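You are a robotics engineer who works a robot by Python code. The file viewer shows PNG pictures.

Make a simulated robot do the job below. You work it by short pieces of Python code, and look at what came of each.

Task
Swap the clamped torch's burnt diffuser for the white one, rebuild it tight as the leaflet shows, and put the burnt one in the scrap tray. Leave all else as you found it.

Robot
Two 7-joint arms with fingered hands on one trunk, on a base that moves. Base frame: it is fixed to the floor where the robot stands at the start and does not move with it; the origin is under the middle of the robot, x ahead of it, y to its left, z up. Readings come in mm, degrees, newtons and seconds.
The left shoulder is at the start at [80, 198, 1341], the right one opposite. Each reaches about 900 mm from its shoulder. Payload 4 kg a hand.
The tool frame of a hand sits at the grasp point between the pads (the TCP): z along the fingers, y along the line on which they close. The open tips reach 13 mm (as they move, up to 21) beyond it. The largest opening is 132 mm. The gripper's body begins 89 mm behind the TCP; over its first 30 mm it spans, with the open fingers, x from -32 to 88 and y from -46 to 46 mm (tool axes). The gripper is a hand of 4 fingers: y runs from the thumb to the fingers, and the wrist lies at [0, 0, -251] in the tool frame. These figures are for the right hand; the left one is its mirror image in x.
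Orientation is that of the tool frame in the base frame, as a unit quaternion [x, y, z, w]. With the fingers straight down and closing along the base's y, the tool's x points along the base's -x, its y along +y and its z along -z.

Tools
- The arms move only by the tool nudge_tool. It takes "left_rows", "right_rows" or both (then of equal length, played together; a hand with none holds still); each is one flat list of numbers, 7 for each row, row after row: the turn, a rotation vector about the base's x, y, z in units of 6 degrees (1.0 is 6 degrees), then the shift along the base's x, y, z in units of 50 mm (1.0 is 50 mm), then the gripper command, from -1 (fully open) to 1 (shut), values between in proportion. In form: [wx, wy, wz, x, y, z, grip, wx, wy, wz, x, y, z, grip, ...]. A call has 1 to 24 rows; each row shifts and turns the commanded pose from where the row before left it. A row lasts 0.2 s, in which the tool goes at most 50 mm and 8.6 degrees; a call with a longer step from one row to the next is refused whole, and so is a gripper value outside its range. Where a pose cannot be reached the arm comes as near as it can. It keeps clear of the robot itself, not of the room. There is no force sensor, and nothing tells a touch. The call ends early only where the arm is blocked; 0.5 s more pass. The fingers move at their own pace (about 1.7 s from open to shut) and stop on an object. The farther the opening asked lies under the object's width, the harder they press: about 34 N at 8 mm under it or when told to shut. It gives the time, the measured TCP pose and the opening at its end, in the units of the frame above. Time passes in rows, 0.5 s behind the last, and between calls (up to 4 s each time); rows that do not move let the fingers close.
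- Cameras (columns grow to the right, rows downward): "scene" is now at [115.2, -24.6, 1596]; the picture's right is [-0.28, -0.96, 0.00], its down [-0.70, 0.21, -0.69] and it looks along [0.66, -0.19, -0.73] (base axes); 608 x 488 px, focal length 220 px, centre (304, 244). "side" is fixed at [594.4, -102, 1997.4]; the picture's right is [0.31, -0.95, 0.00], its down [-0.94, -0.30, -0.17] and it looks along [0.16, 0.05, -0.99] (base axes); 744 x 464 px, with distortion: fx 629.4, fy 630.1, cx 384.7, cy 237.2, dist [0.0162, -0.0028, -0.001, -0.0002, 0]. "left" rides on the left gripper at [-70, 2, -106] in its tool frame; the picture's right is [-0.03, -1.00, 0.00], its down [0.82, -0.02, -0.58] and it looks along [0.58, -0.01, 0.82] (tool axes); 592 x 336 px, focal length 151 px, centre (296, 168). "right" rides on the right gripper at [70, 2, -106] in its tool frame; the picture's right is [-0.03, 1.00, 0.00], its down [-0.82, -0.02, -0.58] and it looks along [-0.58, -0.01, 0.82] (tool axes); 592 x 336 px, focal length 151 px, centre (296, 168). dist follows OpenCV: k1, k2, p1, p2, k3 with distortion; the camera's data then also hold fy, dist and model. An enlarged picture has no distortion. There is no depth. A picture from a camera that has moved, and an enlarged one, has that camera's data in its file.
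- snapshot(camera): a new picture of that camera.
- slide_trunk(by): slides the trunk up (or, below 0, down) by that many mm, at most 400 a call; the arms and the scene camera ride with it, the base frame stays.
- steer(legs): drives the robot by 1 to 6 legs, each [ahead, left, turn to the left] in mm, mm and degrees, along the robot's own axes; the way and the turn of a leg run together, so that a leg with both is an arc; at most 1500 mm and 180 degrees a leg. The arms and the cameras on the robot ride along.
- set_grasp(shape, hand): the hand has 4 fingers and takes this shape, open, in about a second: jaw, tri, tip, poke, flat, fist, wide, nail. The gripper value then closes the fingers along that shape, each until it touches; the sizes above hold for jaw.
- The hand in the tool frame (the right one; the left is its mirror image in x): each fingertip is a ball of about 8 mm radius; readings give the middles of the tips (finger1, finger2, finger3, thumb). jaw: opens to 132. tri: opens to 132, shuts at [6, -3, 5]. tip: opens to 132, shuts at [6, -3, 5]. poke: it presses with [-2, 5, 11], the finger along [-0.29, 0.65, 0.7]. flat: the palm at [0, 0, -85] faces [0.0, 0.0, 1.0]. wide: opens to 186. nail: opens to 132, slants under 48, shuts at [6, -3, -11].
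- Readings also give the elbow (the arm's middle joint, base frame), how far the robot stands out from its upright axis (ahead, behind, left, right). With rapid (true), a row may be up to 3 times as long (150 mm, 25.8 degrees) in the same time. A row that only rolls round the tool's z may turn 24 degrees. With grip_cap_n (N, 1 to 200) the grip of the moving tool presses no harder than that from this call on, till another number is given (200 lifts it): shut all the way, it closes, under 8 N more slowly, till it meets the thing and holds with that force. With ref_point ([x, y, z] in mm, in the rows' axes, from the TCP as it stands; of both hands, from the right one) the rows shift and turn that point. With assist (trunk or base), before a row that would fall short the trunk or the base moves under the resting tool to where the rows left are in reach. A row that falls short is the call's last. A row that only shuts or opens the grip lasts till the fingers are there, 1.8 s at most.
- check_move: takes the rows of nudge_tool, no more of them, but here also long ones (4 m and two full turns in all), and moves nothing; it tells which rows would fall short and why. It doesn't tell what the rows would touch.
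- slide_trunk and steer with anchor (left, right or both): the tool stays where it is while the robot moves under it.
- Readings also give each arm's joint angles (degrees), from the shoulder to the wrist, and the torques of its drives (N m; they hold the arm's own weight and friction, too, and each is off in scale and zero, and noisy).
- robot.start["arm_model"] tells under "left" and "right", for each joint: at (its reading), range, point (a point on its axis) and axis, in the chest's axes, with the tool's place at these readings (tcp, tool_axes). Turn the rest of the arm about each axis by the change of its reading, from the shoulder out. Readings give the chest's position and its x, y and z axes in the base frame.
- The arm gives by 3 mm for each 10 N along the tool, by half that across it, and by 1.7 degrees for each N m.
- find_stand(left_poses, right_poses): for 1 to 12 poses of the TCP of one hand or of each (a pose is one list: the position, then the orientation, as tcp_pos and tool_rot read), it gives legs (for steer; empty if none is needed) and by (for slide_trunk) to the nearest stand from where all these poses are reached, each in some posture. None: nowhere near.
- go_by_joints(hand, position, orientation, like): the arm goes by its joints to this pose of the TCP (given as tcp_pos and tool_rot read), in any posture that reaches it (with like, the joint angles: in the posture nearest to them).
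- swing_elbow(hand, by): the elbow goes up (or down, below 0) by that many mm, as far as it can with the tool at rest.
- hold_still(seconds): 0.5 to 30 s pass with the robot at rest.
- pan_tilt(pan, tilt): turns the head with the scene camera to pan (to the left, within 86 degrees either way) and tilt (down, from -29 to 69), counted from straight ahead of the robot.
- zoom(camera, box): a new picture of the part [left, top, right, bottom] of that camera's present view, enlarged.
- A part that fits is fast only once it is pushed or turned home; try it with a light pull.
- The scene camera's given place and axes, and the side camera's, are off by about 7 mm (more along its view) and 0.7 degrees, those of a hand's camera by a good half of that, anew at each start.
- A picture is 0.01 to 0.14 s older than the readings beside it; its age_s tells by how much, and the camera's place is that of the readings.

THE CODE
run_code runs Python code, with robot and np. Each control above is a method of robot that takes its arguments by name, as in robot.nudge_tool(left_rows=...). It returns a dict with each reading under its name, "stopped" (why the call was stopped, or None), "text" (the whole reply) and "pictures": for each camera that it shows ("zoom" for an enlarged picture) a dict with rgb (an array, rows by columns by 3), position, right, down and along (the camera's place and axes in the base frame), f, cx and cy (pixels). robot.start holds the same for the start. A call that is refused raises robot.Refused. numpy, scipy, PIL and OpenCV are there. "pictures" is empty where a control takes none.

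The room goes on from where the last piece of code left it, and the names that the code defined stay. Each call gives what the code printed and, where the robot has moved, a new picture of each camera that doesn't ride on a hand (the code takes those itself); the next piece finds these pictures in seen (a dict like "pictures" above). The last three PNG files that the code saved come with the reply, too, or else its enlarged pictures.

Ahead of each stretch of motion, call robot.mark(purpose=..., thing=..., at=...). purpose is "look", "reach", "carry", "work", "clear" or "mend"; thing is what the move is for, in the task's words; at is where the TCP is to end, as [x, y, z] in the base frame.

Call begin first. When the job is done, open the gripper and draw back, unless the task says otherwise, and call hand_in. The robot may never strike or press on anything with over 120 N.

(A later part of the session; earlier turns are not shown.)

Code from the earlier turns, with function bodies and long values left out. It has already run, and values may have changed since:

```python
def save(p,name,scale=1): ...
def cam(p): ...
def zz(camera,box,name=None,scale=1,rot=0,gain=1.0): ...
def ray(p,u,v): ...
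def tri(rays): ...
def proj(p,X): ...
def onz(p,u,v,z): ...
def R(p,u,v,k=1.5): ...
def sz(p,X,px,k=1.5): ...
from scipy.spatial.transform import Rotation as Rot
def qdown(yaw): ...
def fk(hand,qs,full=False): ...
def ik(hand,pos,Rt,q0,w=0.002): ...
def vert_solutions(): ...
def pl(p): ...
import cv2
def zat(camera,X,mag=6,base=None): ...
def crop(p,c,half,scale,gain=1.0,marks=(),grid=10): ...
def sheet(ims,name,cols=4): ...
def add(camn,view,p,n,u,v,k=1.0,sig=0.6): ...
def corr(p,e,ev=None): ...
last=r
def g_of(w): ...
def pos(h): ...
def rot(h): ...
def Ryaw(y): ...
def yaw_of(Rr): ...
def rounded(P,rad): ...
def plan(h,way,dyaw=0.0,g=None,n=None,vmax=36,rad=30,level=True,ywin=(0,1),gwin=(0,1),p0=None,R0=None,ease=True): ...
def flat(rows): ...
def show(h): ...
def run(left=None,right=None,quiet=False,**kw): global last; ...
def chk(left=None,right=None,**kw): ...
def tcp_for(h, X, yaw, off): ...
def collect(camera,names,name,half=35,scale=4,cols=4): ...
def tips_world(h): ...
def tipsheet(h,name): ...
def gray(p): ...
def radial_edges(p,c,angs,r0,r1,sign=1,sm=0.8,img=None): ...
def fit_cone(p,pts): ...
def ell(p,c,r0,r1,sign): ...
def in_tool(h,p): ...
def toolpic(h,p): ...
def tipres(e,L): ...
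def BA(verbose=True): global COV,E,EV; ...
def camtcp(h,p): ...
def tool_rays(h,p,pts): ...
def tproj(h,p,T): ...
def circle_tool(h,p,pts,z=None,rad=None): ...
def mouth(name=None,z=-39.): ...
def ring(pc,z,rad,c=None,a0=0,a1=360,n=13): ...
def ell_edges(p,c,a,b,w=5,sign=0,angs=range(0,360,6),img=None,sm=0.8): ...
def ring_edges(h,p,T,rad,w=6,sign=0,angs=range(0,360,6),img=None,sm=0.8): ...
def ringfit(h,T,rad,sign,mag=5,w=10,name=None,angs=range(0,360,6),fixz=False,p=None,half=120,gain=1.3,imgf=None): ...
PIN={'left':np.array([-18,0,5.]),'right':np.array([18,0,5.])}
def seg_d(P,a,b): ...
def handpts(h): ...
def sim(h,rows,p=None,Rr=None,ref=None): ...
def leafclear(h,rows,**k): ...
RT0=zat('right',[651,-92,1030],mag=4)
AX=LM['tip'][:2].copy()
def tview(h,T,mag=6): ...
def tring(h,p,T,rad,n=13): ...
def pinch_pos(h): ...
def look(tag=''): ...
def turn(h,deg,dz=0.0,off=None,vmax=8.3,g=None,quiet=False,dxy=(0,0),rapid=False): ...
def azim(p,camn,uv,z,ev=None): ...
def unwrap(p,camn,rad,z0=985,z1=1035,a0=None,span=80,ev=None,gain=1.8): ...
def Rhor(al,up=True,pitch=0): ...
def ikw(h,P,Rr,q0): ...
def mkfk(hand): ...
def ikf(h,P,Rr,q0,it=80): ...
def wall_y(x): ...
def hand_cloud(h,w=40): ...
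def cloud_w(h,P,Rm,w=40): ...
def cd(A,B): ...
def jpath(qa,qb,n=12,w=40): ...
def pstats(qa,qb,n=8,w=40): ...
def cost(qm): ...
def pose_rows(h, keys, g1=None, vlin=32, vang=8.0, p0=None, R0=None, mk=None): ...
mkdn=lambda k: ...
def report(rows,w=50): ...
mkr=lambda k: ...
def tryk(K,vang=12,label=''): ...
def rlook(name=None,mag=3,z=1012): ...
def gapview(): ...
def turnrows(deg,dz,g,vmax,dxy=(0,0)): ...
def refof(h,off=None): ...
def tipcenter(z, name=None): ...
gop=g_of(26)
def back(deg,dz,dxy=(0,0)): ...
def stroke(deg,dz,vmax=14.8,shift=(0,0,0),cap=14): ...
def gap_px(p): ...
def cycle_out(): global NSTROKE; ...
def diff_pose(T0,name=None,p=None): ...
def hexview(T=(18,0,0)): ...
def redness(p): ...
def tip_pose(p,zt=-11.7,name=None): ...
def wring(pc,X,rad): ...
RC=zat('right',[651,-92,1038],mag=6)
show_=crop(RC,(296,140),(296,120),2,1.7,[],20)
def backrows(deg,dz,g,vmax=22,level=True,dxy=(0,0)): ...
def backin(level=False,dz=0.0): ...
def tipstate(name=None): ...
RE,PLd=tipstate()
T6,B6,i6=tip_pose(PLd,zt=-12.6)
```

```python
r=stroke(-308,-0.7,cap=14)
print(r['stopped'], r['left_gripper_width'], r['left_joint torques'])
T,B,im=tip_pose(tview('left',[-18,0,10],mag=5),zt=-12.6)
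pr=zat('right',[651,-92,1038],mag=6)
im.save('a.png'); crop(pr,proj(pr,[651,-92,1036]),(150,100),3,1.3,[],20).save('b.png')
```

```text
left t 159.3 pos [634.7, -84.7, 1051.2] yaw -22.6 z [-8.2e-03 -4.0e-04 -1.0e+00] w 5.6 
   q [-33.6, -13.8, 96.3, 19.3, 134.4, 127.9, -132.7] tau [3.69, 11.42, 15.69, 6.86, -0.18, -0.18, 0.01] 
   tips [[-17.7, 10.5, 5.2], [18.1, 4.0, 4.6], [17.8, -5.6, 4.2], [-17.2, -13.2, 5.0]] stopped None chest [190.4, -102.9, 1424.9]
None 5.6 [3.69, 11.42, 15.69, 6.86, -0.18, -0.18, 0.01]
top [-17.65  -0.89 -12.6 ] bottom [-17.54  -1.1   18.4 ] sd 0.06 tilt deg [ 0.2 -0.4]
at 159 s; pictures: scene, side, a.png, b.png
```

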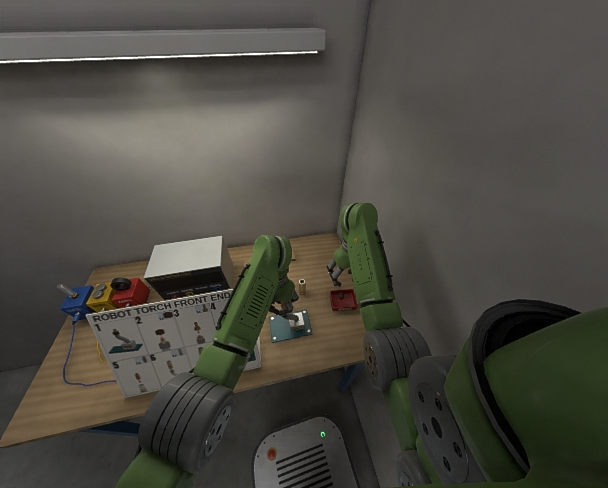

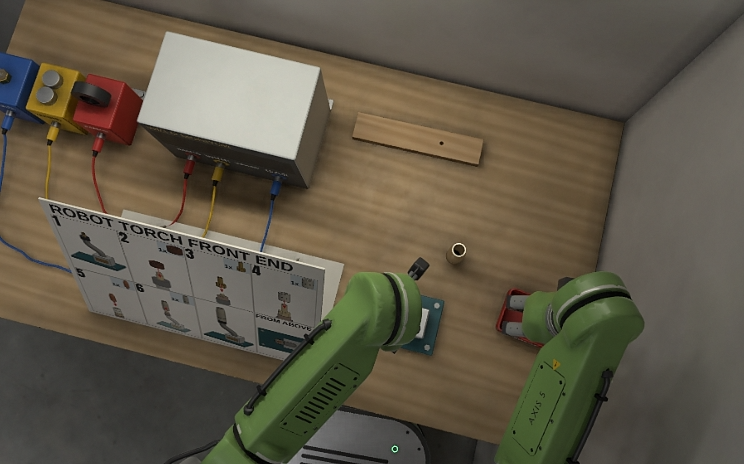

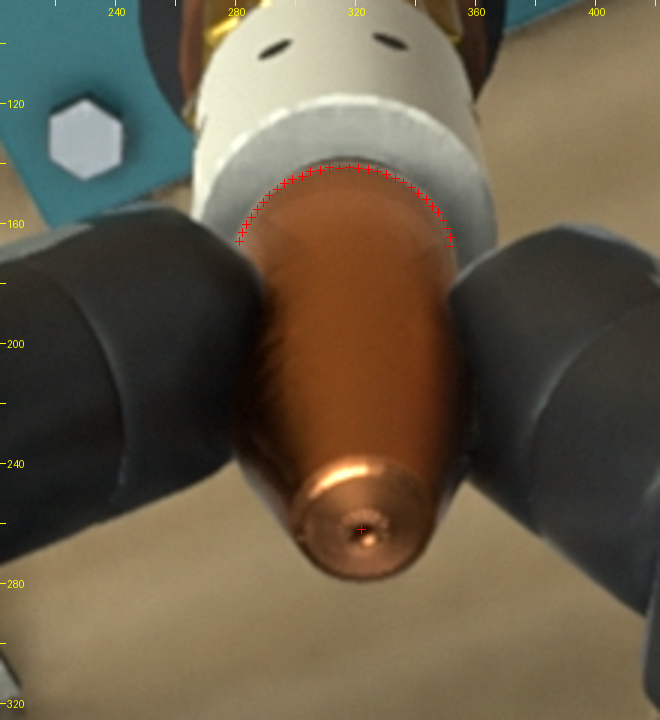

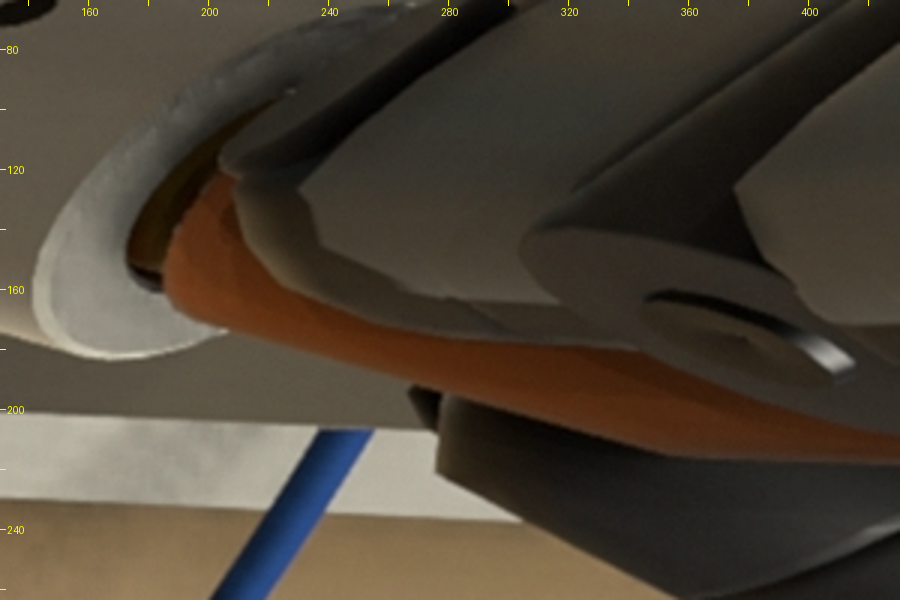

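```python
backin()
T,B,im=tip_pose(tview('left',[-18,0,10],mag=5),zt=-12.3)
pr=zat('right',[651,-92,1038],mag=6)
im.save('a.png'); crop(pr,proj(pr,[651,-92,1036]),(150,100),3,1.3,[],10).save('b.png')
```

```text
left t 164.5 pos [646.9, -72.4, 1052.3] yaw -74.3 z [ 0.  0. -1.] w 26.2 
   q [-31.8, -0.1, 54.1, 64.4, 104.8, 165.0, 144.2] tau [3.06, 11.9, 12.5, 5.78, 0.0, -0.03, -0.05] 
   tips [[-18.1, 20.3, 4.9], [18.3, 20.1, 5.0], [18.1, -20.1, 5.4], [-18.8, -20.6, 4.6]] stopped None chest [191.0, -103.0, 1429.6]
top [-18.39  -0.21 -12.3 ] bottom [-18.01  -0.31  18.7 ] sd 0.08 tilt deg [ 0.7 -0.2]
at 164 s; pictures: scene, side, a.png, b.png
```

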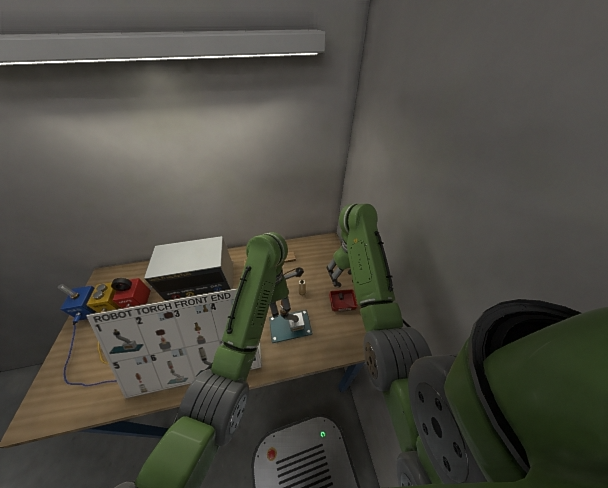

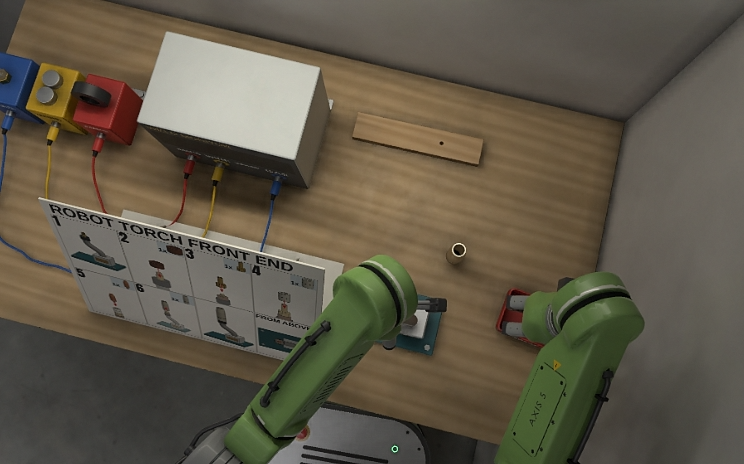

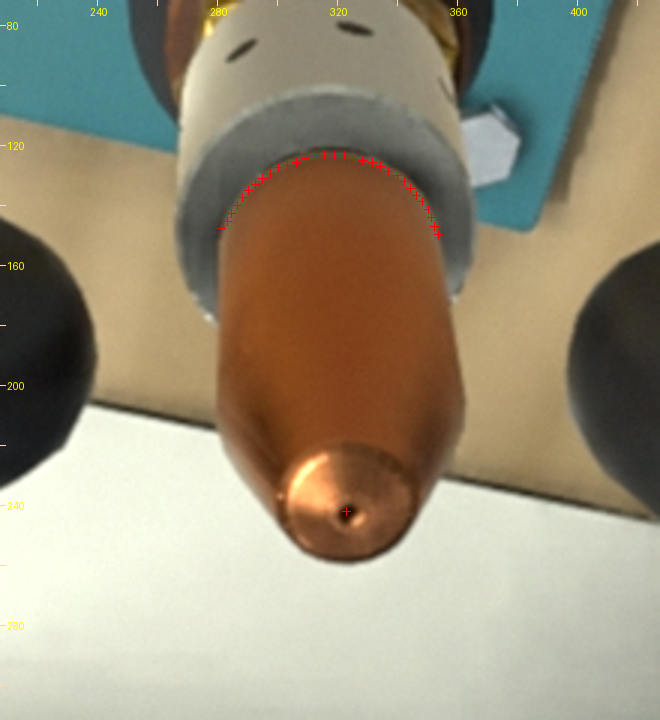

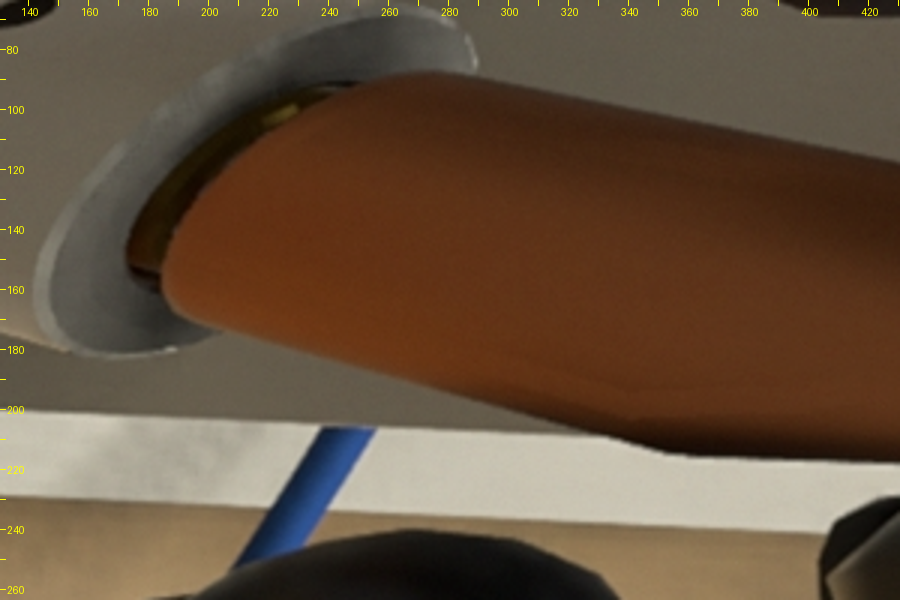

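```python
r=stroke(-308,-0.7,cap=14)
T,B,im=tip_pose(tview('left',[-18,0,10],mag=5),zt=-12.3)
pr=zat('right',[651,-92,1038],mag=6)
im.save('a.png'); crop(pr,proj(pr,[651,-92,1036]),(150,100),3,1.3,[],10).save('b.png')
```

```text
left t 170.1 pos [634.4, -84.0, 1052.1] yaw -22.7 z [-0.0016  0.0024 -1.    ] w 6.7 
   q [-33.7, -12.8, 86.6, 32.8, 129.1, 135.6, -137.9] tau [3.56, 12.21, 14.51, 7.19, -0.09, -0.53, -0.07] 
   tips [[-17.8, 10.8, 3.8], [18.2, 3.7, 4.9], [18.1, -6.7, 4.4], [-17.7, -12.7, 4.0]] stopped None chest [189.9, -102.0, 1427.9]
top [-18.05  -0.15 -12.3 ] bottom [-17.82  -0.33  18.7 ] sd 0.07 tilt deg [ 0.4 -0.3]
at 170 s; pictures: scene, side, a.png, b.png
```

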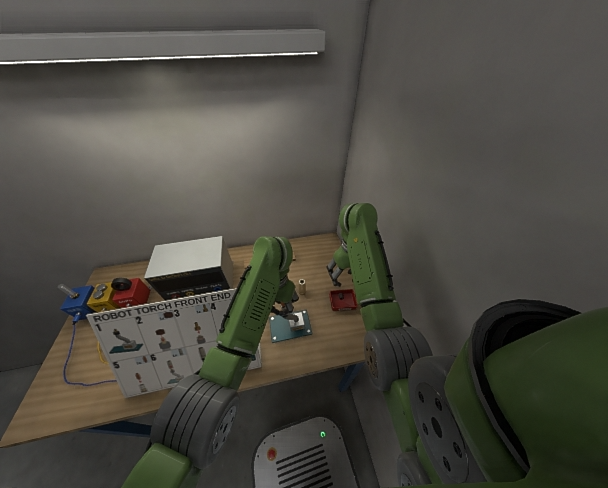

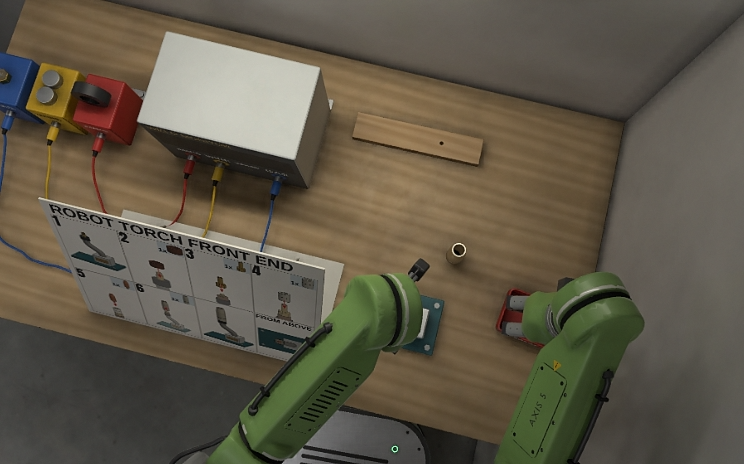

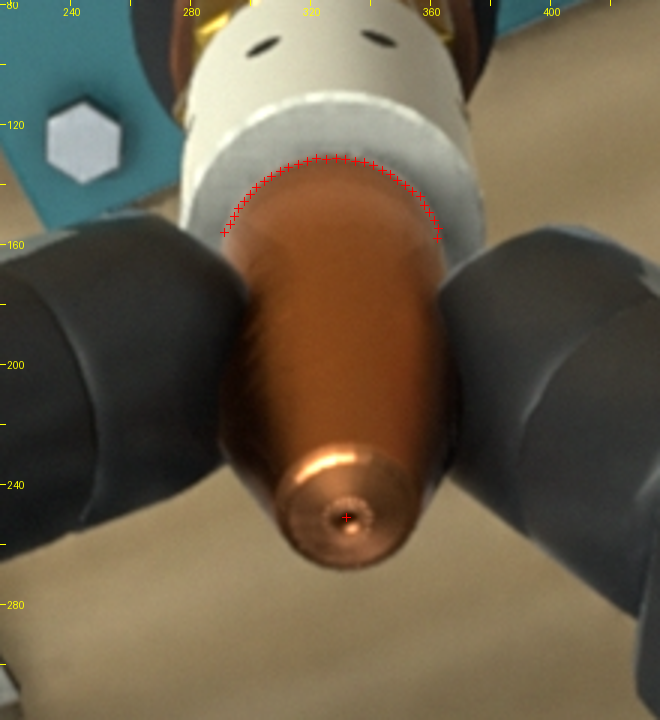

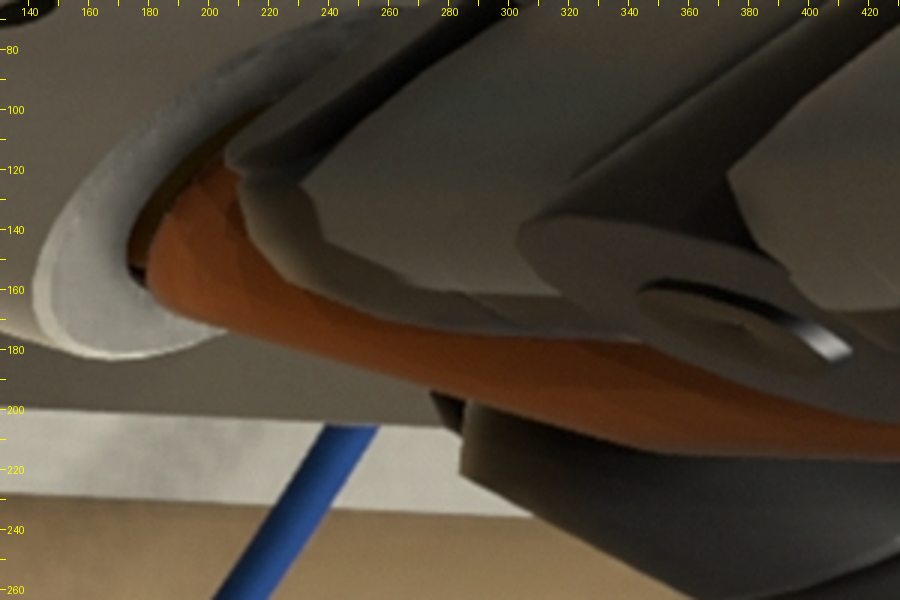

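```python
backin(dz=-0.5)
T,B,im=tip_pose(tview('left',[-18,0,10],mag=5),zt=-11.7)
pr=zat('right',[651,-92,1038],mag=6)
im.save('a.png'); crop(pr,proj(pr,[651,-92,1036]),(150,100),3,1.3,[],10).save('b.png')
print({k:(np.round(v,3) if k!='rgb' else None) for k,v in RT0.items() if k in('position','right','down','along','f','cx','cy')})
print({k:(np.round(v,3) if k!='rgb' else None) for k,v in pr.items() if k in('position','right','down','along','f','cx','cy')})
crop(RT0,proj(RT0,[651,-92,1036]),(100,67),4,1.6,[],10).save('c.png')
```

```text
left t 174.6 pos [647.1, -73.0, 1052.9] yaw -74.3 z [-4.0e-04  2.8e-03 -1.0e+00] w 26.3 
   q [-31.7, 0.7, 52.0, 65.7, 104.6, 165.1, 143.8] tau [3.58, 11.4, 12.03, 5.39, -0.11, -0.05, -0.12] 
   tips [[-18.2, 20.9, 5.1], [17.7, 20.8, 6.1], [18.1, -21.4, 5.3], [-18.1, -20.7, 4.5]] stopped None chest [190.5, -102.7, 1432.8]
top [-18.32  -1.19 -11.7 ] bottom [-18.28  -1.32  19.3 ] sd 0.08 tilt deg [ 0.1 -0.2]
{'position': array([ 631. , -311.6, 1180.1]), 'right': array([-0.115,  0.993,  0.   ]), 'down': array([0.811, 0.093, 0.577]), 'along': array([ 0.574,  0.066, -0.816]), 'f': np.float64(605.0), 'cx': np.float64(-582.4), 'cy': np.float64(371.2)}
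{'position': array([ 629.5, -311.7, 1181. ]), 'right': array([-0.108,  0.994,  0.001]), 'down': array([0.812, 0.087, 0.578]), 'along': array([ 0.574,  0.063, -0.816]), 'f': np.float64(907.2), 'cx': np.float64(-1074.2), 'cy': np.float64(459.5)}
at 175 s; pictures: scene, side, a.png, b.png, c.png
```

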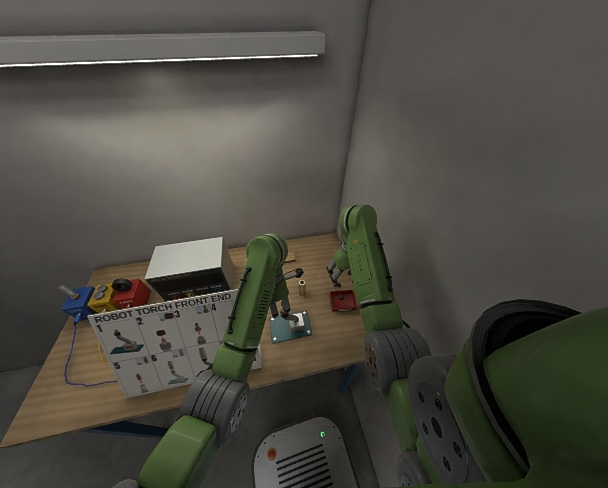

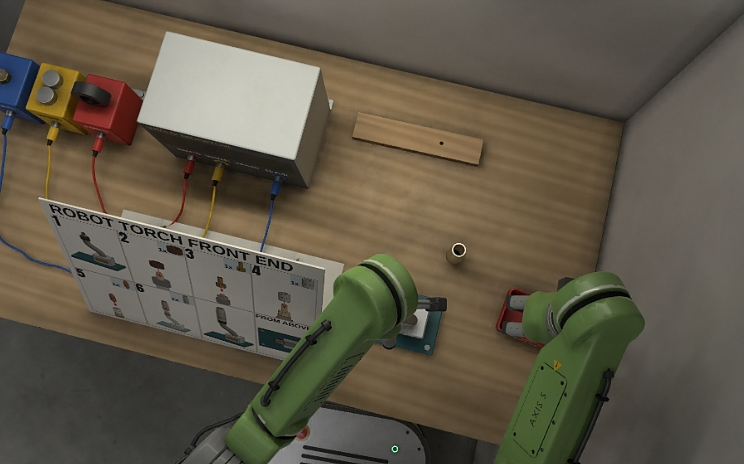

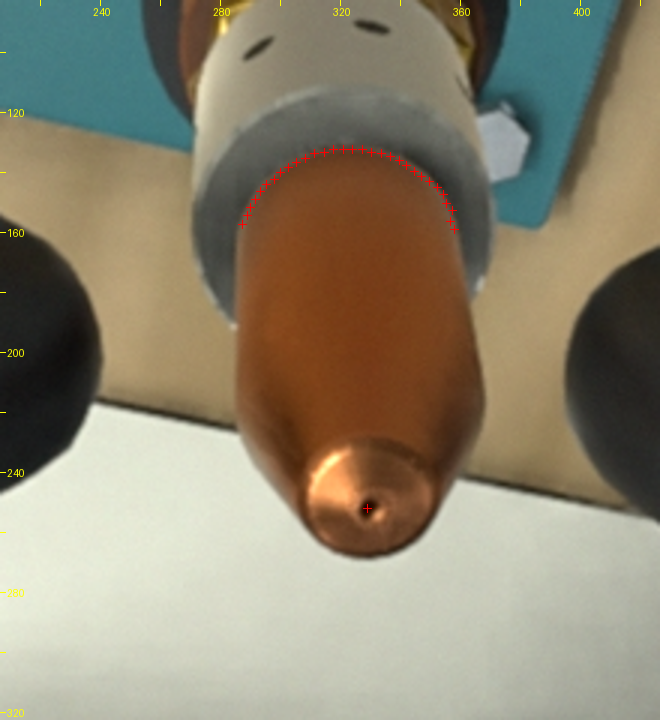

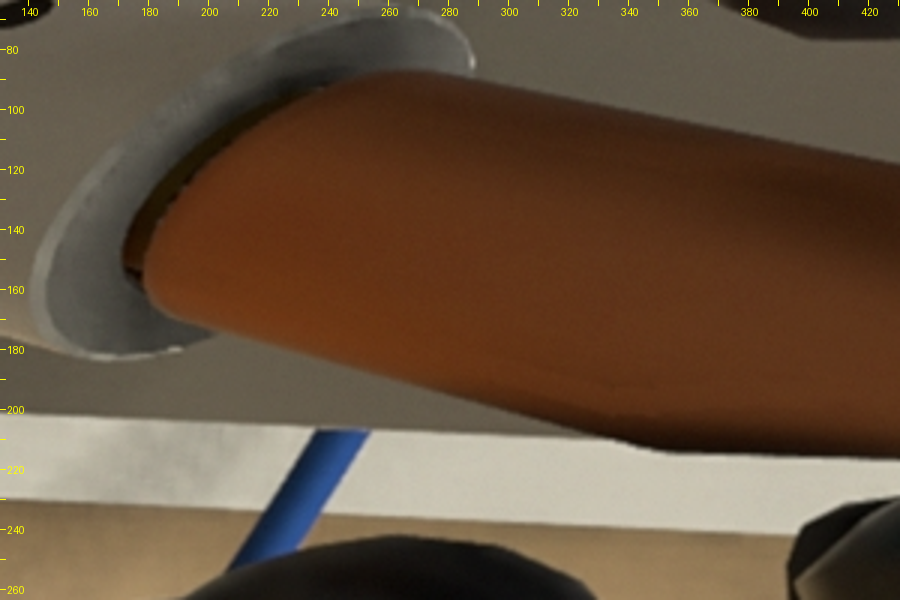

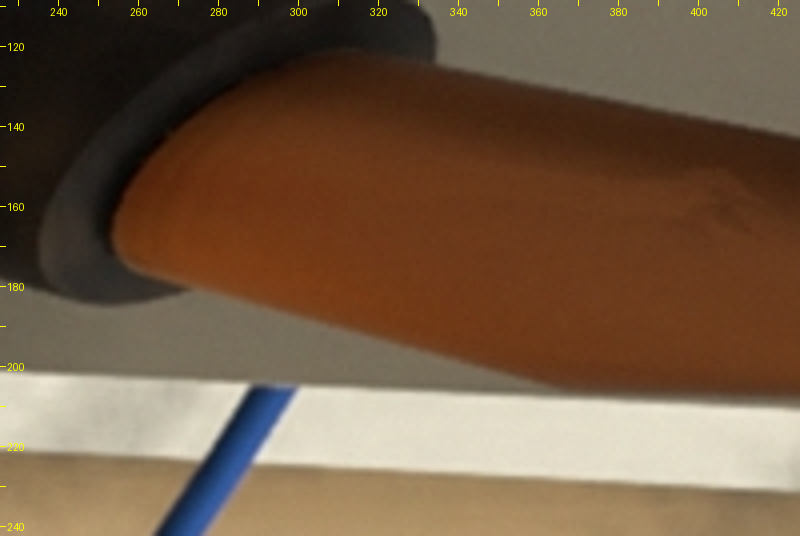

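```python
r=stroke(-308,-0.7,cap=14,shift=(-0.2,-0.9,0))
T,B,im=tip_pose(tview('left',[-18,0,10],mag=5),zt=-11.7)
pr=zat('right',[651,-92,1038],mag=6)
im.save('a.png'); crop(pr,proj(pr,[651,-92,1036]),(150,100),3,1.3,[],10).save('b.png')
```

```text
left t 180.4 pos [627.8, -81.8, 1053.7] yaw -22.6 z [-0.0102 -0.     -0.9999] w 3.9 
   q [-33.6, -13.9, 88.5, 30.8, 130.3, 134.4, -137.0] tau [3.3, 16.77, 17.69, 9.3, -0.05, -2.39, -0.2] 
   tips [[-18.1, 8.1, 4.6], [17.7, 5.0, 3.7], [18.1, -5.7, 4.4], [-18.1, -10.3, 3.4]] stopped None chest [186.1, -100.9, 1431.3]
top [-15.98   0.25 -11.7 ] bottom [-19.9   -0.88  19.3 ] sd 0.64 tilt deg [-7.2 -2.1]
at 180 s; pictures: scene, side, a.png, b.png
```

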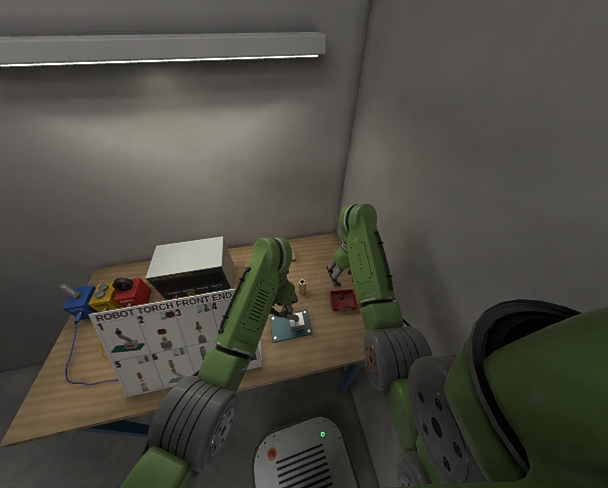

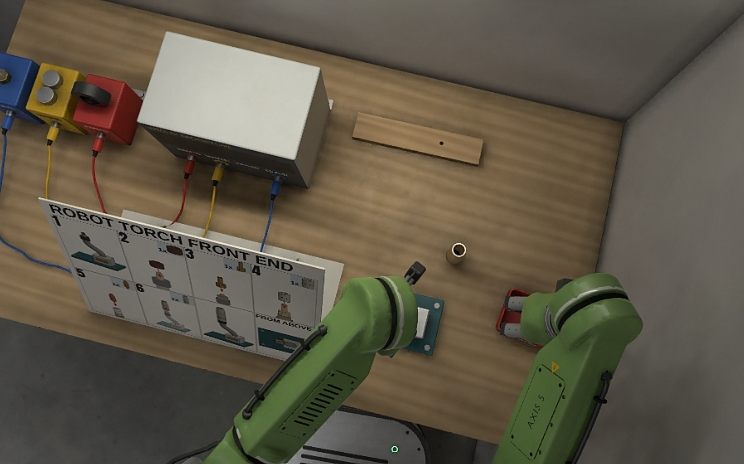

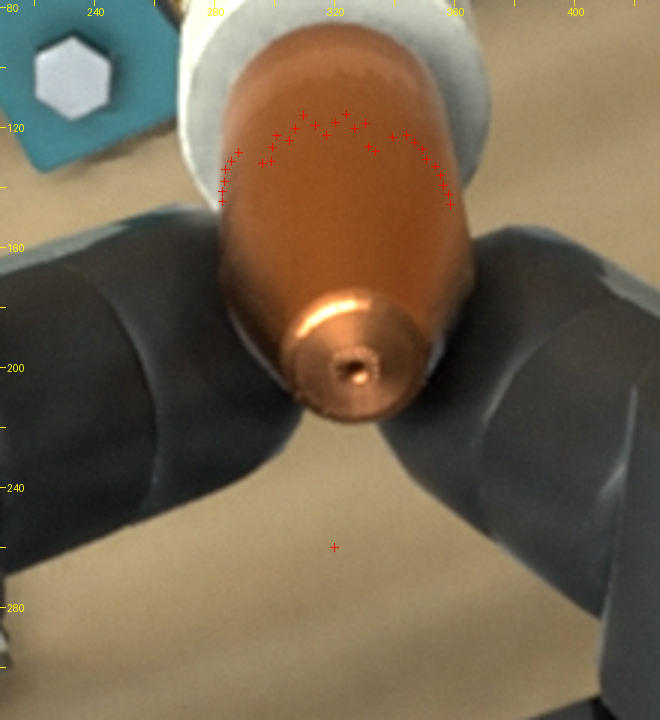

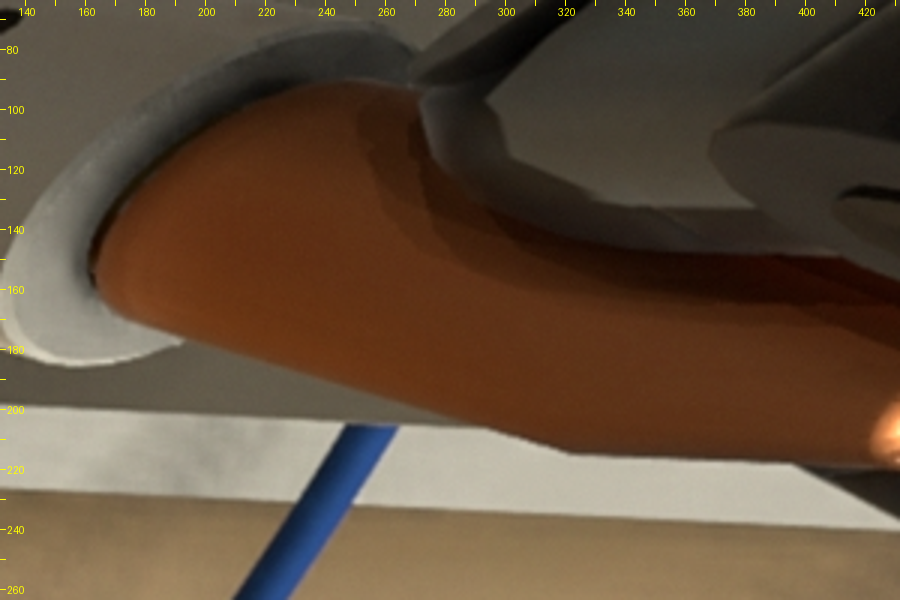

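```python
robot.mark(purpose='work',thing="contact tip",at=[634.5,-84.0,1051.5])
run(left=[[0,0,0,0,0,0,gop]])
T,B,im=tip_pose(tview('left',[-18,0,10],mag=5),zt=-11.7)
pr=zat('right',[651,-92,1038],mag=6)
im.save('a.png'); crop(pr,proj(pr,[651,-92,1036]),(150,100),3,1.3,[],10).save('b.png')
print(last['robot x, y, heading'], last["left joints allow a turn about the tool's z of"])
```

```text
left t 182.7 pos [635.1, -84.8, 1053.6] yaw -22.5 z [-0.0024 -0.0016 -1.    ] w 26.2 
   q [-33.6, -13.5, 88.1, 31.1, 130.6, 133.8, -136.5] tau [3.07, 9.63, 13.55, 6.52, -0.2, 0.0, 0.03] 
   tips [[-17.7, 22.6, 4.9], [18.2, 21.2, 5.3], [17.9, -21.3, 4.5], [-17.2, -21.0, 5.1]] stopped None chest [190.5, -103.6, 1429.7]
top [-18.71   0.08 -11.7 ] bottom [-18.14  -0.02  19.3 ] sd 0.04 tilt deg [ 1.1 -0.2]
[186.8, -98.1, 7.9] [40.0, -330.0]
at 183 s; pictures: scene, side, a.png, b.png
```

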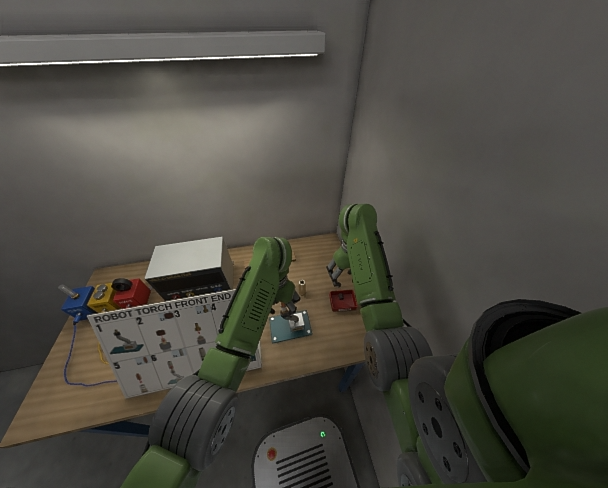

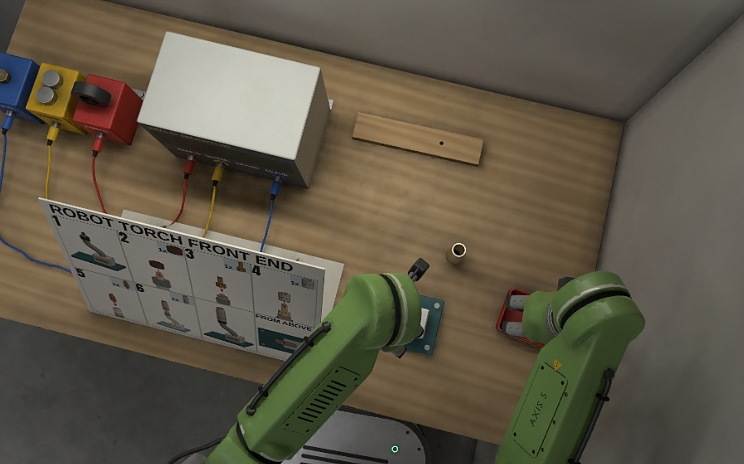

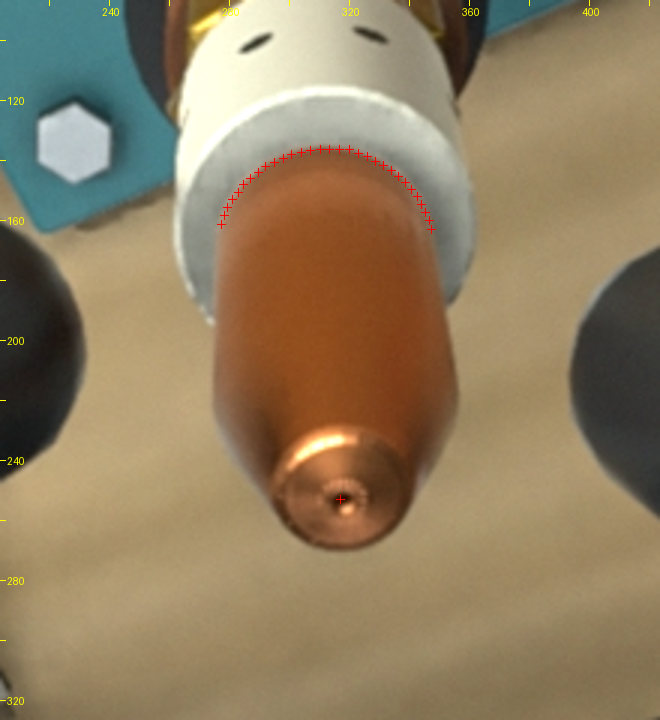

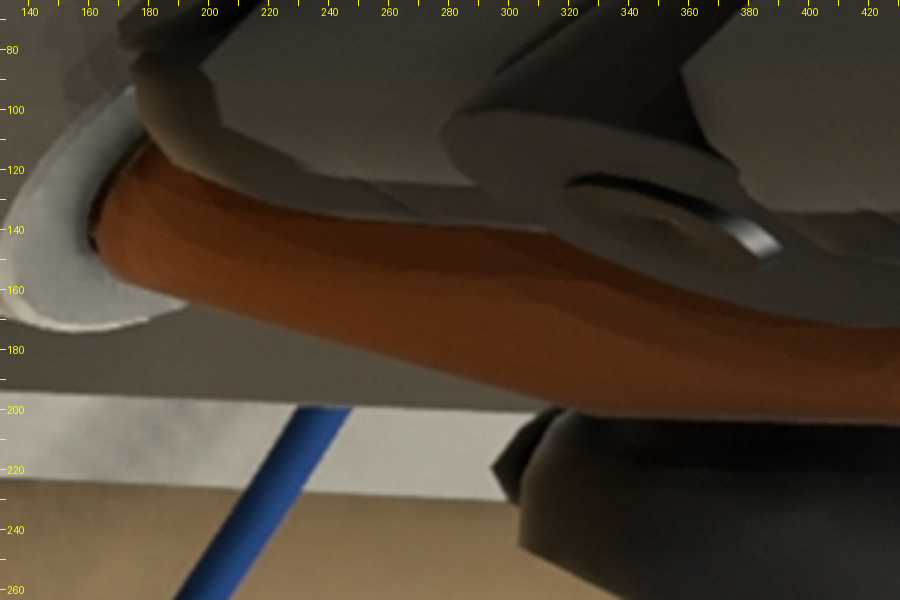

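```python
robot.mark(purpose='work',thing="contact tip",at=[float(x) for x in tcp_for('left',[AX[0],AX[1],1046],286,PIN['left'])])
run(left=backrows(308,-1.2,gop,level=False),ref_point=refof('left',[-18,0,5]),rapid=True)
from scipy.ndimage import gaussian_filter, map_coordinates
def gapm(p=None,name=None):
    p=p or zat('right',[651,-92,1034],mag=6)
    a=np.array(p['rgb']).astype(float); red=gaussian_filter(a[...,0]-a[...,2],0.8); g=gaussian_filter(a.mean(2),0.8)
    c=proj(p,[651,-92,1036]); 
    m=(red>0.55*np.percentile(red[int(c[1])-60:int(c[1])+30,int(c[0])-100:int(c[0])],90)); m[:, :max(0,int(c[0])-150)]=0; m[int(c[1])+40:]=0; m[:int(c[1])-90]=0
    n,l=cv2.connectedComponents(m.astype('uint8')); k=np.argmax(np.bincount(l[l>0])); vs,us=np.nonzero(l==k); u0=us.min(); v0=int(np.mean(vs[us<=u0+1]))
    def edge(img,v,ua,ub,sg):
        d=sg*np.gradient(img[v]); i=ua+int(np.argmax(d[ua:ub])); y0,y1,y2=d[i-1:i+2]; return i+0.5*(y0-y2)/(y0-2*y1+y2)
    V=np.arange(v0-8,v0+7); Ut=np.array([edge(red,v,u0-2,u0+6,1) for v in V]); ct=np.polyfit(V-v0,Ut,2); ut=ct[2]-ct[1]**2/4/ct[0]
    V2=np.arange(v0-4,v0+14); Ud=np.array([edge(g,v,u0-42,u0-22,1) for v in V2]); cd_=np.polyfit(V2-v0,Ud,2); ud=cd_[2]-cd_[1]**2/4/cd_[0]
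    im=crop(p,(u0+10,v0-15),(70,55),6,1.5,list(zip(Ut,V))+list(zip(Ud,V2)),10)
    if name: im.save(name)
    print('gap px',round(ut-ud,2),'tip',round(ut,2),'diff',round(ud,2)); return ut-ud,im
g0,im0=gapm(name='b.png')
T,B,im=tip_pose(tview('left',[-18,0,10],mag=5),zt=-11.2); im.save('a.png')
```

```text
left t 186.2 pos [644.1, -73.8, 1051.5] yaw -74.1 z [-4.0e-04  2.8e-03 -1.0e+00] w 26.2 
   q [-31.9, -2.4, 57.9, 60.9, 111.3, 157.7, 151.2] tau [2.85, 11.71, 12.46, 5.71, -0.11, 0.03, -0.04] 
   tips [[-18.3, 20.7, 5.2], [18.2, 21.2, 5.3], [17.9, -21.3, 4.5], [-17.2, -21.0, 5.1]] stopped None chest [190.1, -103.2, 1432.4]
gap px 33.38 tip 192.89 diff 159.51
top [-17.64   0.98 -11.2 ] bottom [-17.81   0.89  19.8 ] sd 0.1 tilt deg [-0.3 -0.2]
at 186 s; pictures: scene, side, b.png, a.png
```

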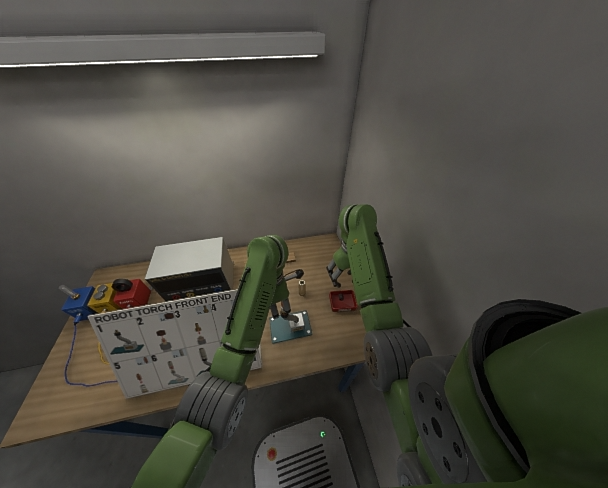

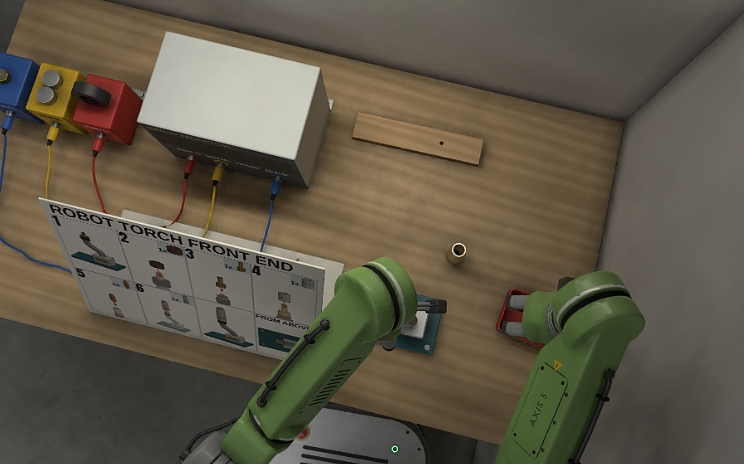

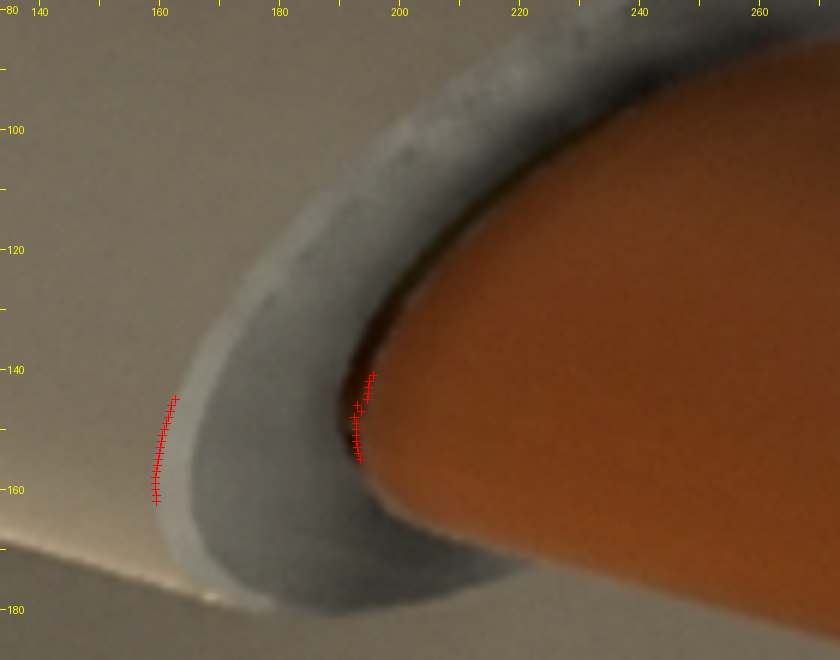

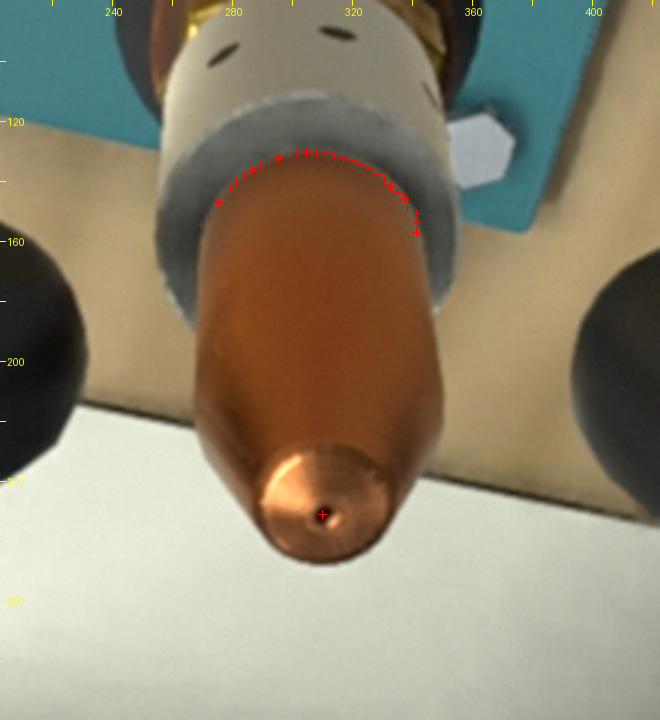

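```python
r=stroke(-70,-0.15,vmax=12,cap=14,shift=(0.3,0.8,0))
g1,im1=gapm(name='b.png')
T,B,im=tip_pose(tview('left',[-18,0,10],mag=5),zt=-11.2); im.save('a.png')
s=robot.snapshot(camera='left'); print([k for k in s.keys()])
```

```text
left t 188.9 pos [665.9, -82.4, 1050.0] yaw -144.7 z [-0.0057 -0.0018 -1.    ] w 5.6 
   q [-31.6, -0.5, 66.0, 45.2, 123.2, 143.9, 91.8] tau [5.63, 12.59, 13.22, 6.36, -0.98, -1.06, -0.18] 
   tips [[-17.9, 10.9, 5.3], [17.9, 4.8, 4.2], [16.9, -5.4, 4.6], [-19.3, -11.8, 4.9]] stopped None chest [189.6, -103.6, 1432.4]
gap px 39.53 tip 197.23 diff 157.7
top [-16.39  -0.49 -11.2 ] bottom [-16.52  -0.43  19.8 ] sd 0.05 tilt deg [-0.2  0.1]
['stopped', 'text', 'taken', 'pictures']
at 189 s; pictures: scene, side, b.png, a.png
```

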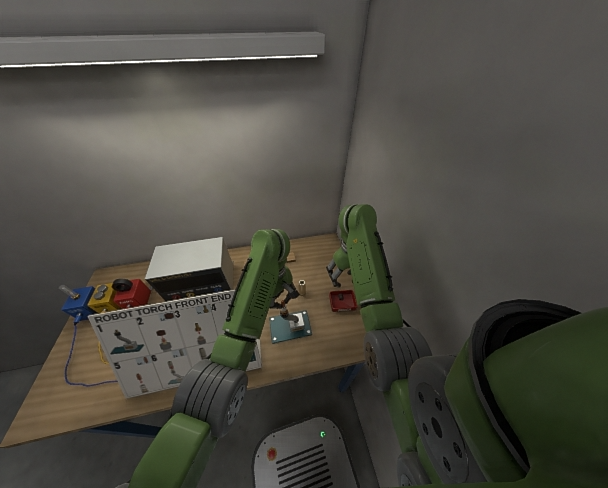

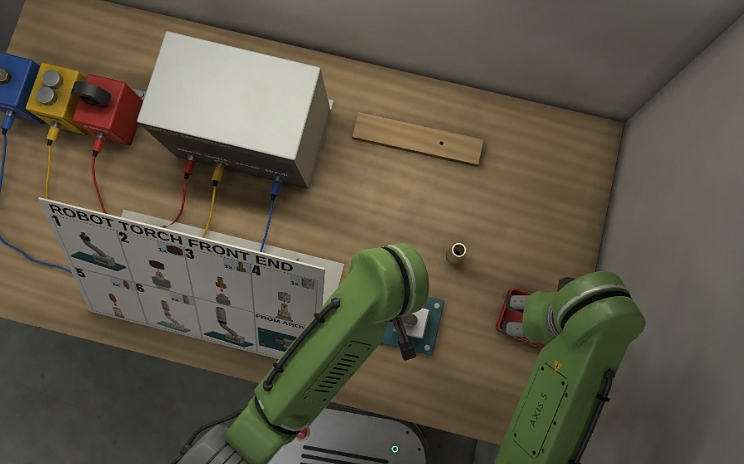

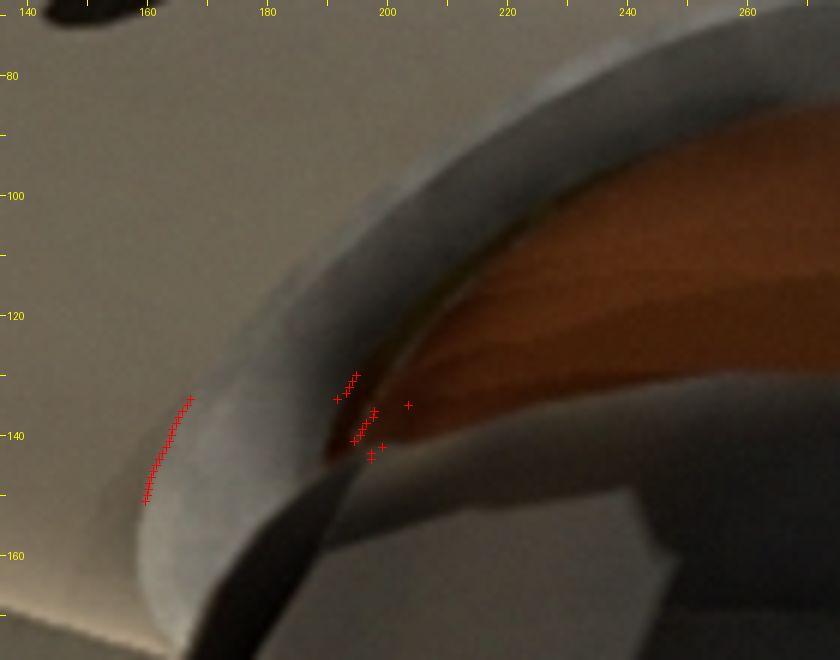

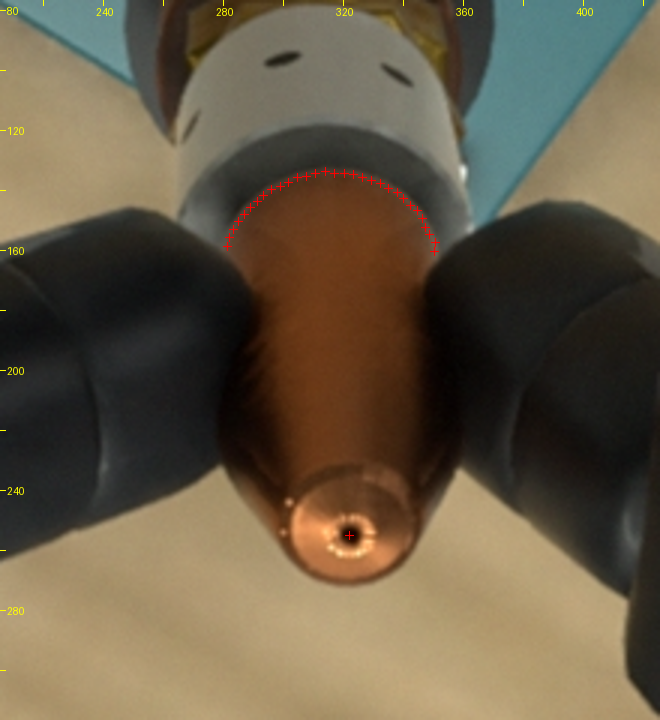

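```python
PRa=zat('right',[651,-92,1034],mag=6)
robot.mark(purpose='work',thing="contact tip",at=[float(x) for x in tcp_for('left',pinch_pos('left'),yaw_of(rot('left'))-30,PIN['left'])])
run(left=[[0,0,0,0,0,0,1.0]]*3+[[0,0,-1,0,0,0,1.0]]*2,ref_point=refof('left',[-17,0,0]),grip_cap_n=200)
T,B,im=tip_pose(tview('left',[-18,0,10],mag=5),zt=-11.2); im.save('a.png')
```

```text
left t 190.3 pos [665.3, -84.7, 1051.1] yaw -156.6 z [-3.9e-03 -8.0e-04 -1.0e+00] w 5.7 
   q [-31.8, -0.8, 67.2, 43.6, 124.6, 142.2, 81.7] tau [4.96, 13.45, 14.62, 6.85, -1.09, -1.04, -0.14] 
   tips [[-17.7, 10.7, 3.8], [18.2, 3.2, 3.5], [17.4, -5.1, 3.6], [-20.5, -10.7, 4.4]] stopped None chest [189.8, -103.7, 1433.5]
top [-16.06  -1.18 -11.2 ] bottom [-15.22   0.27  19.8 ] sd 0.26 tilt deg [1.6 2.7]
at 190 s; pictures: scene, side, a.png
```

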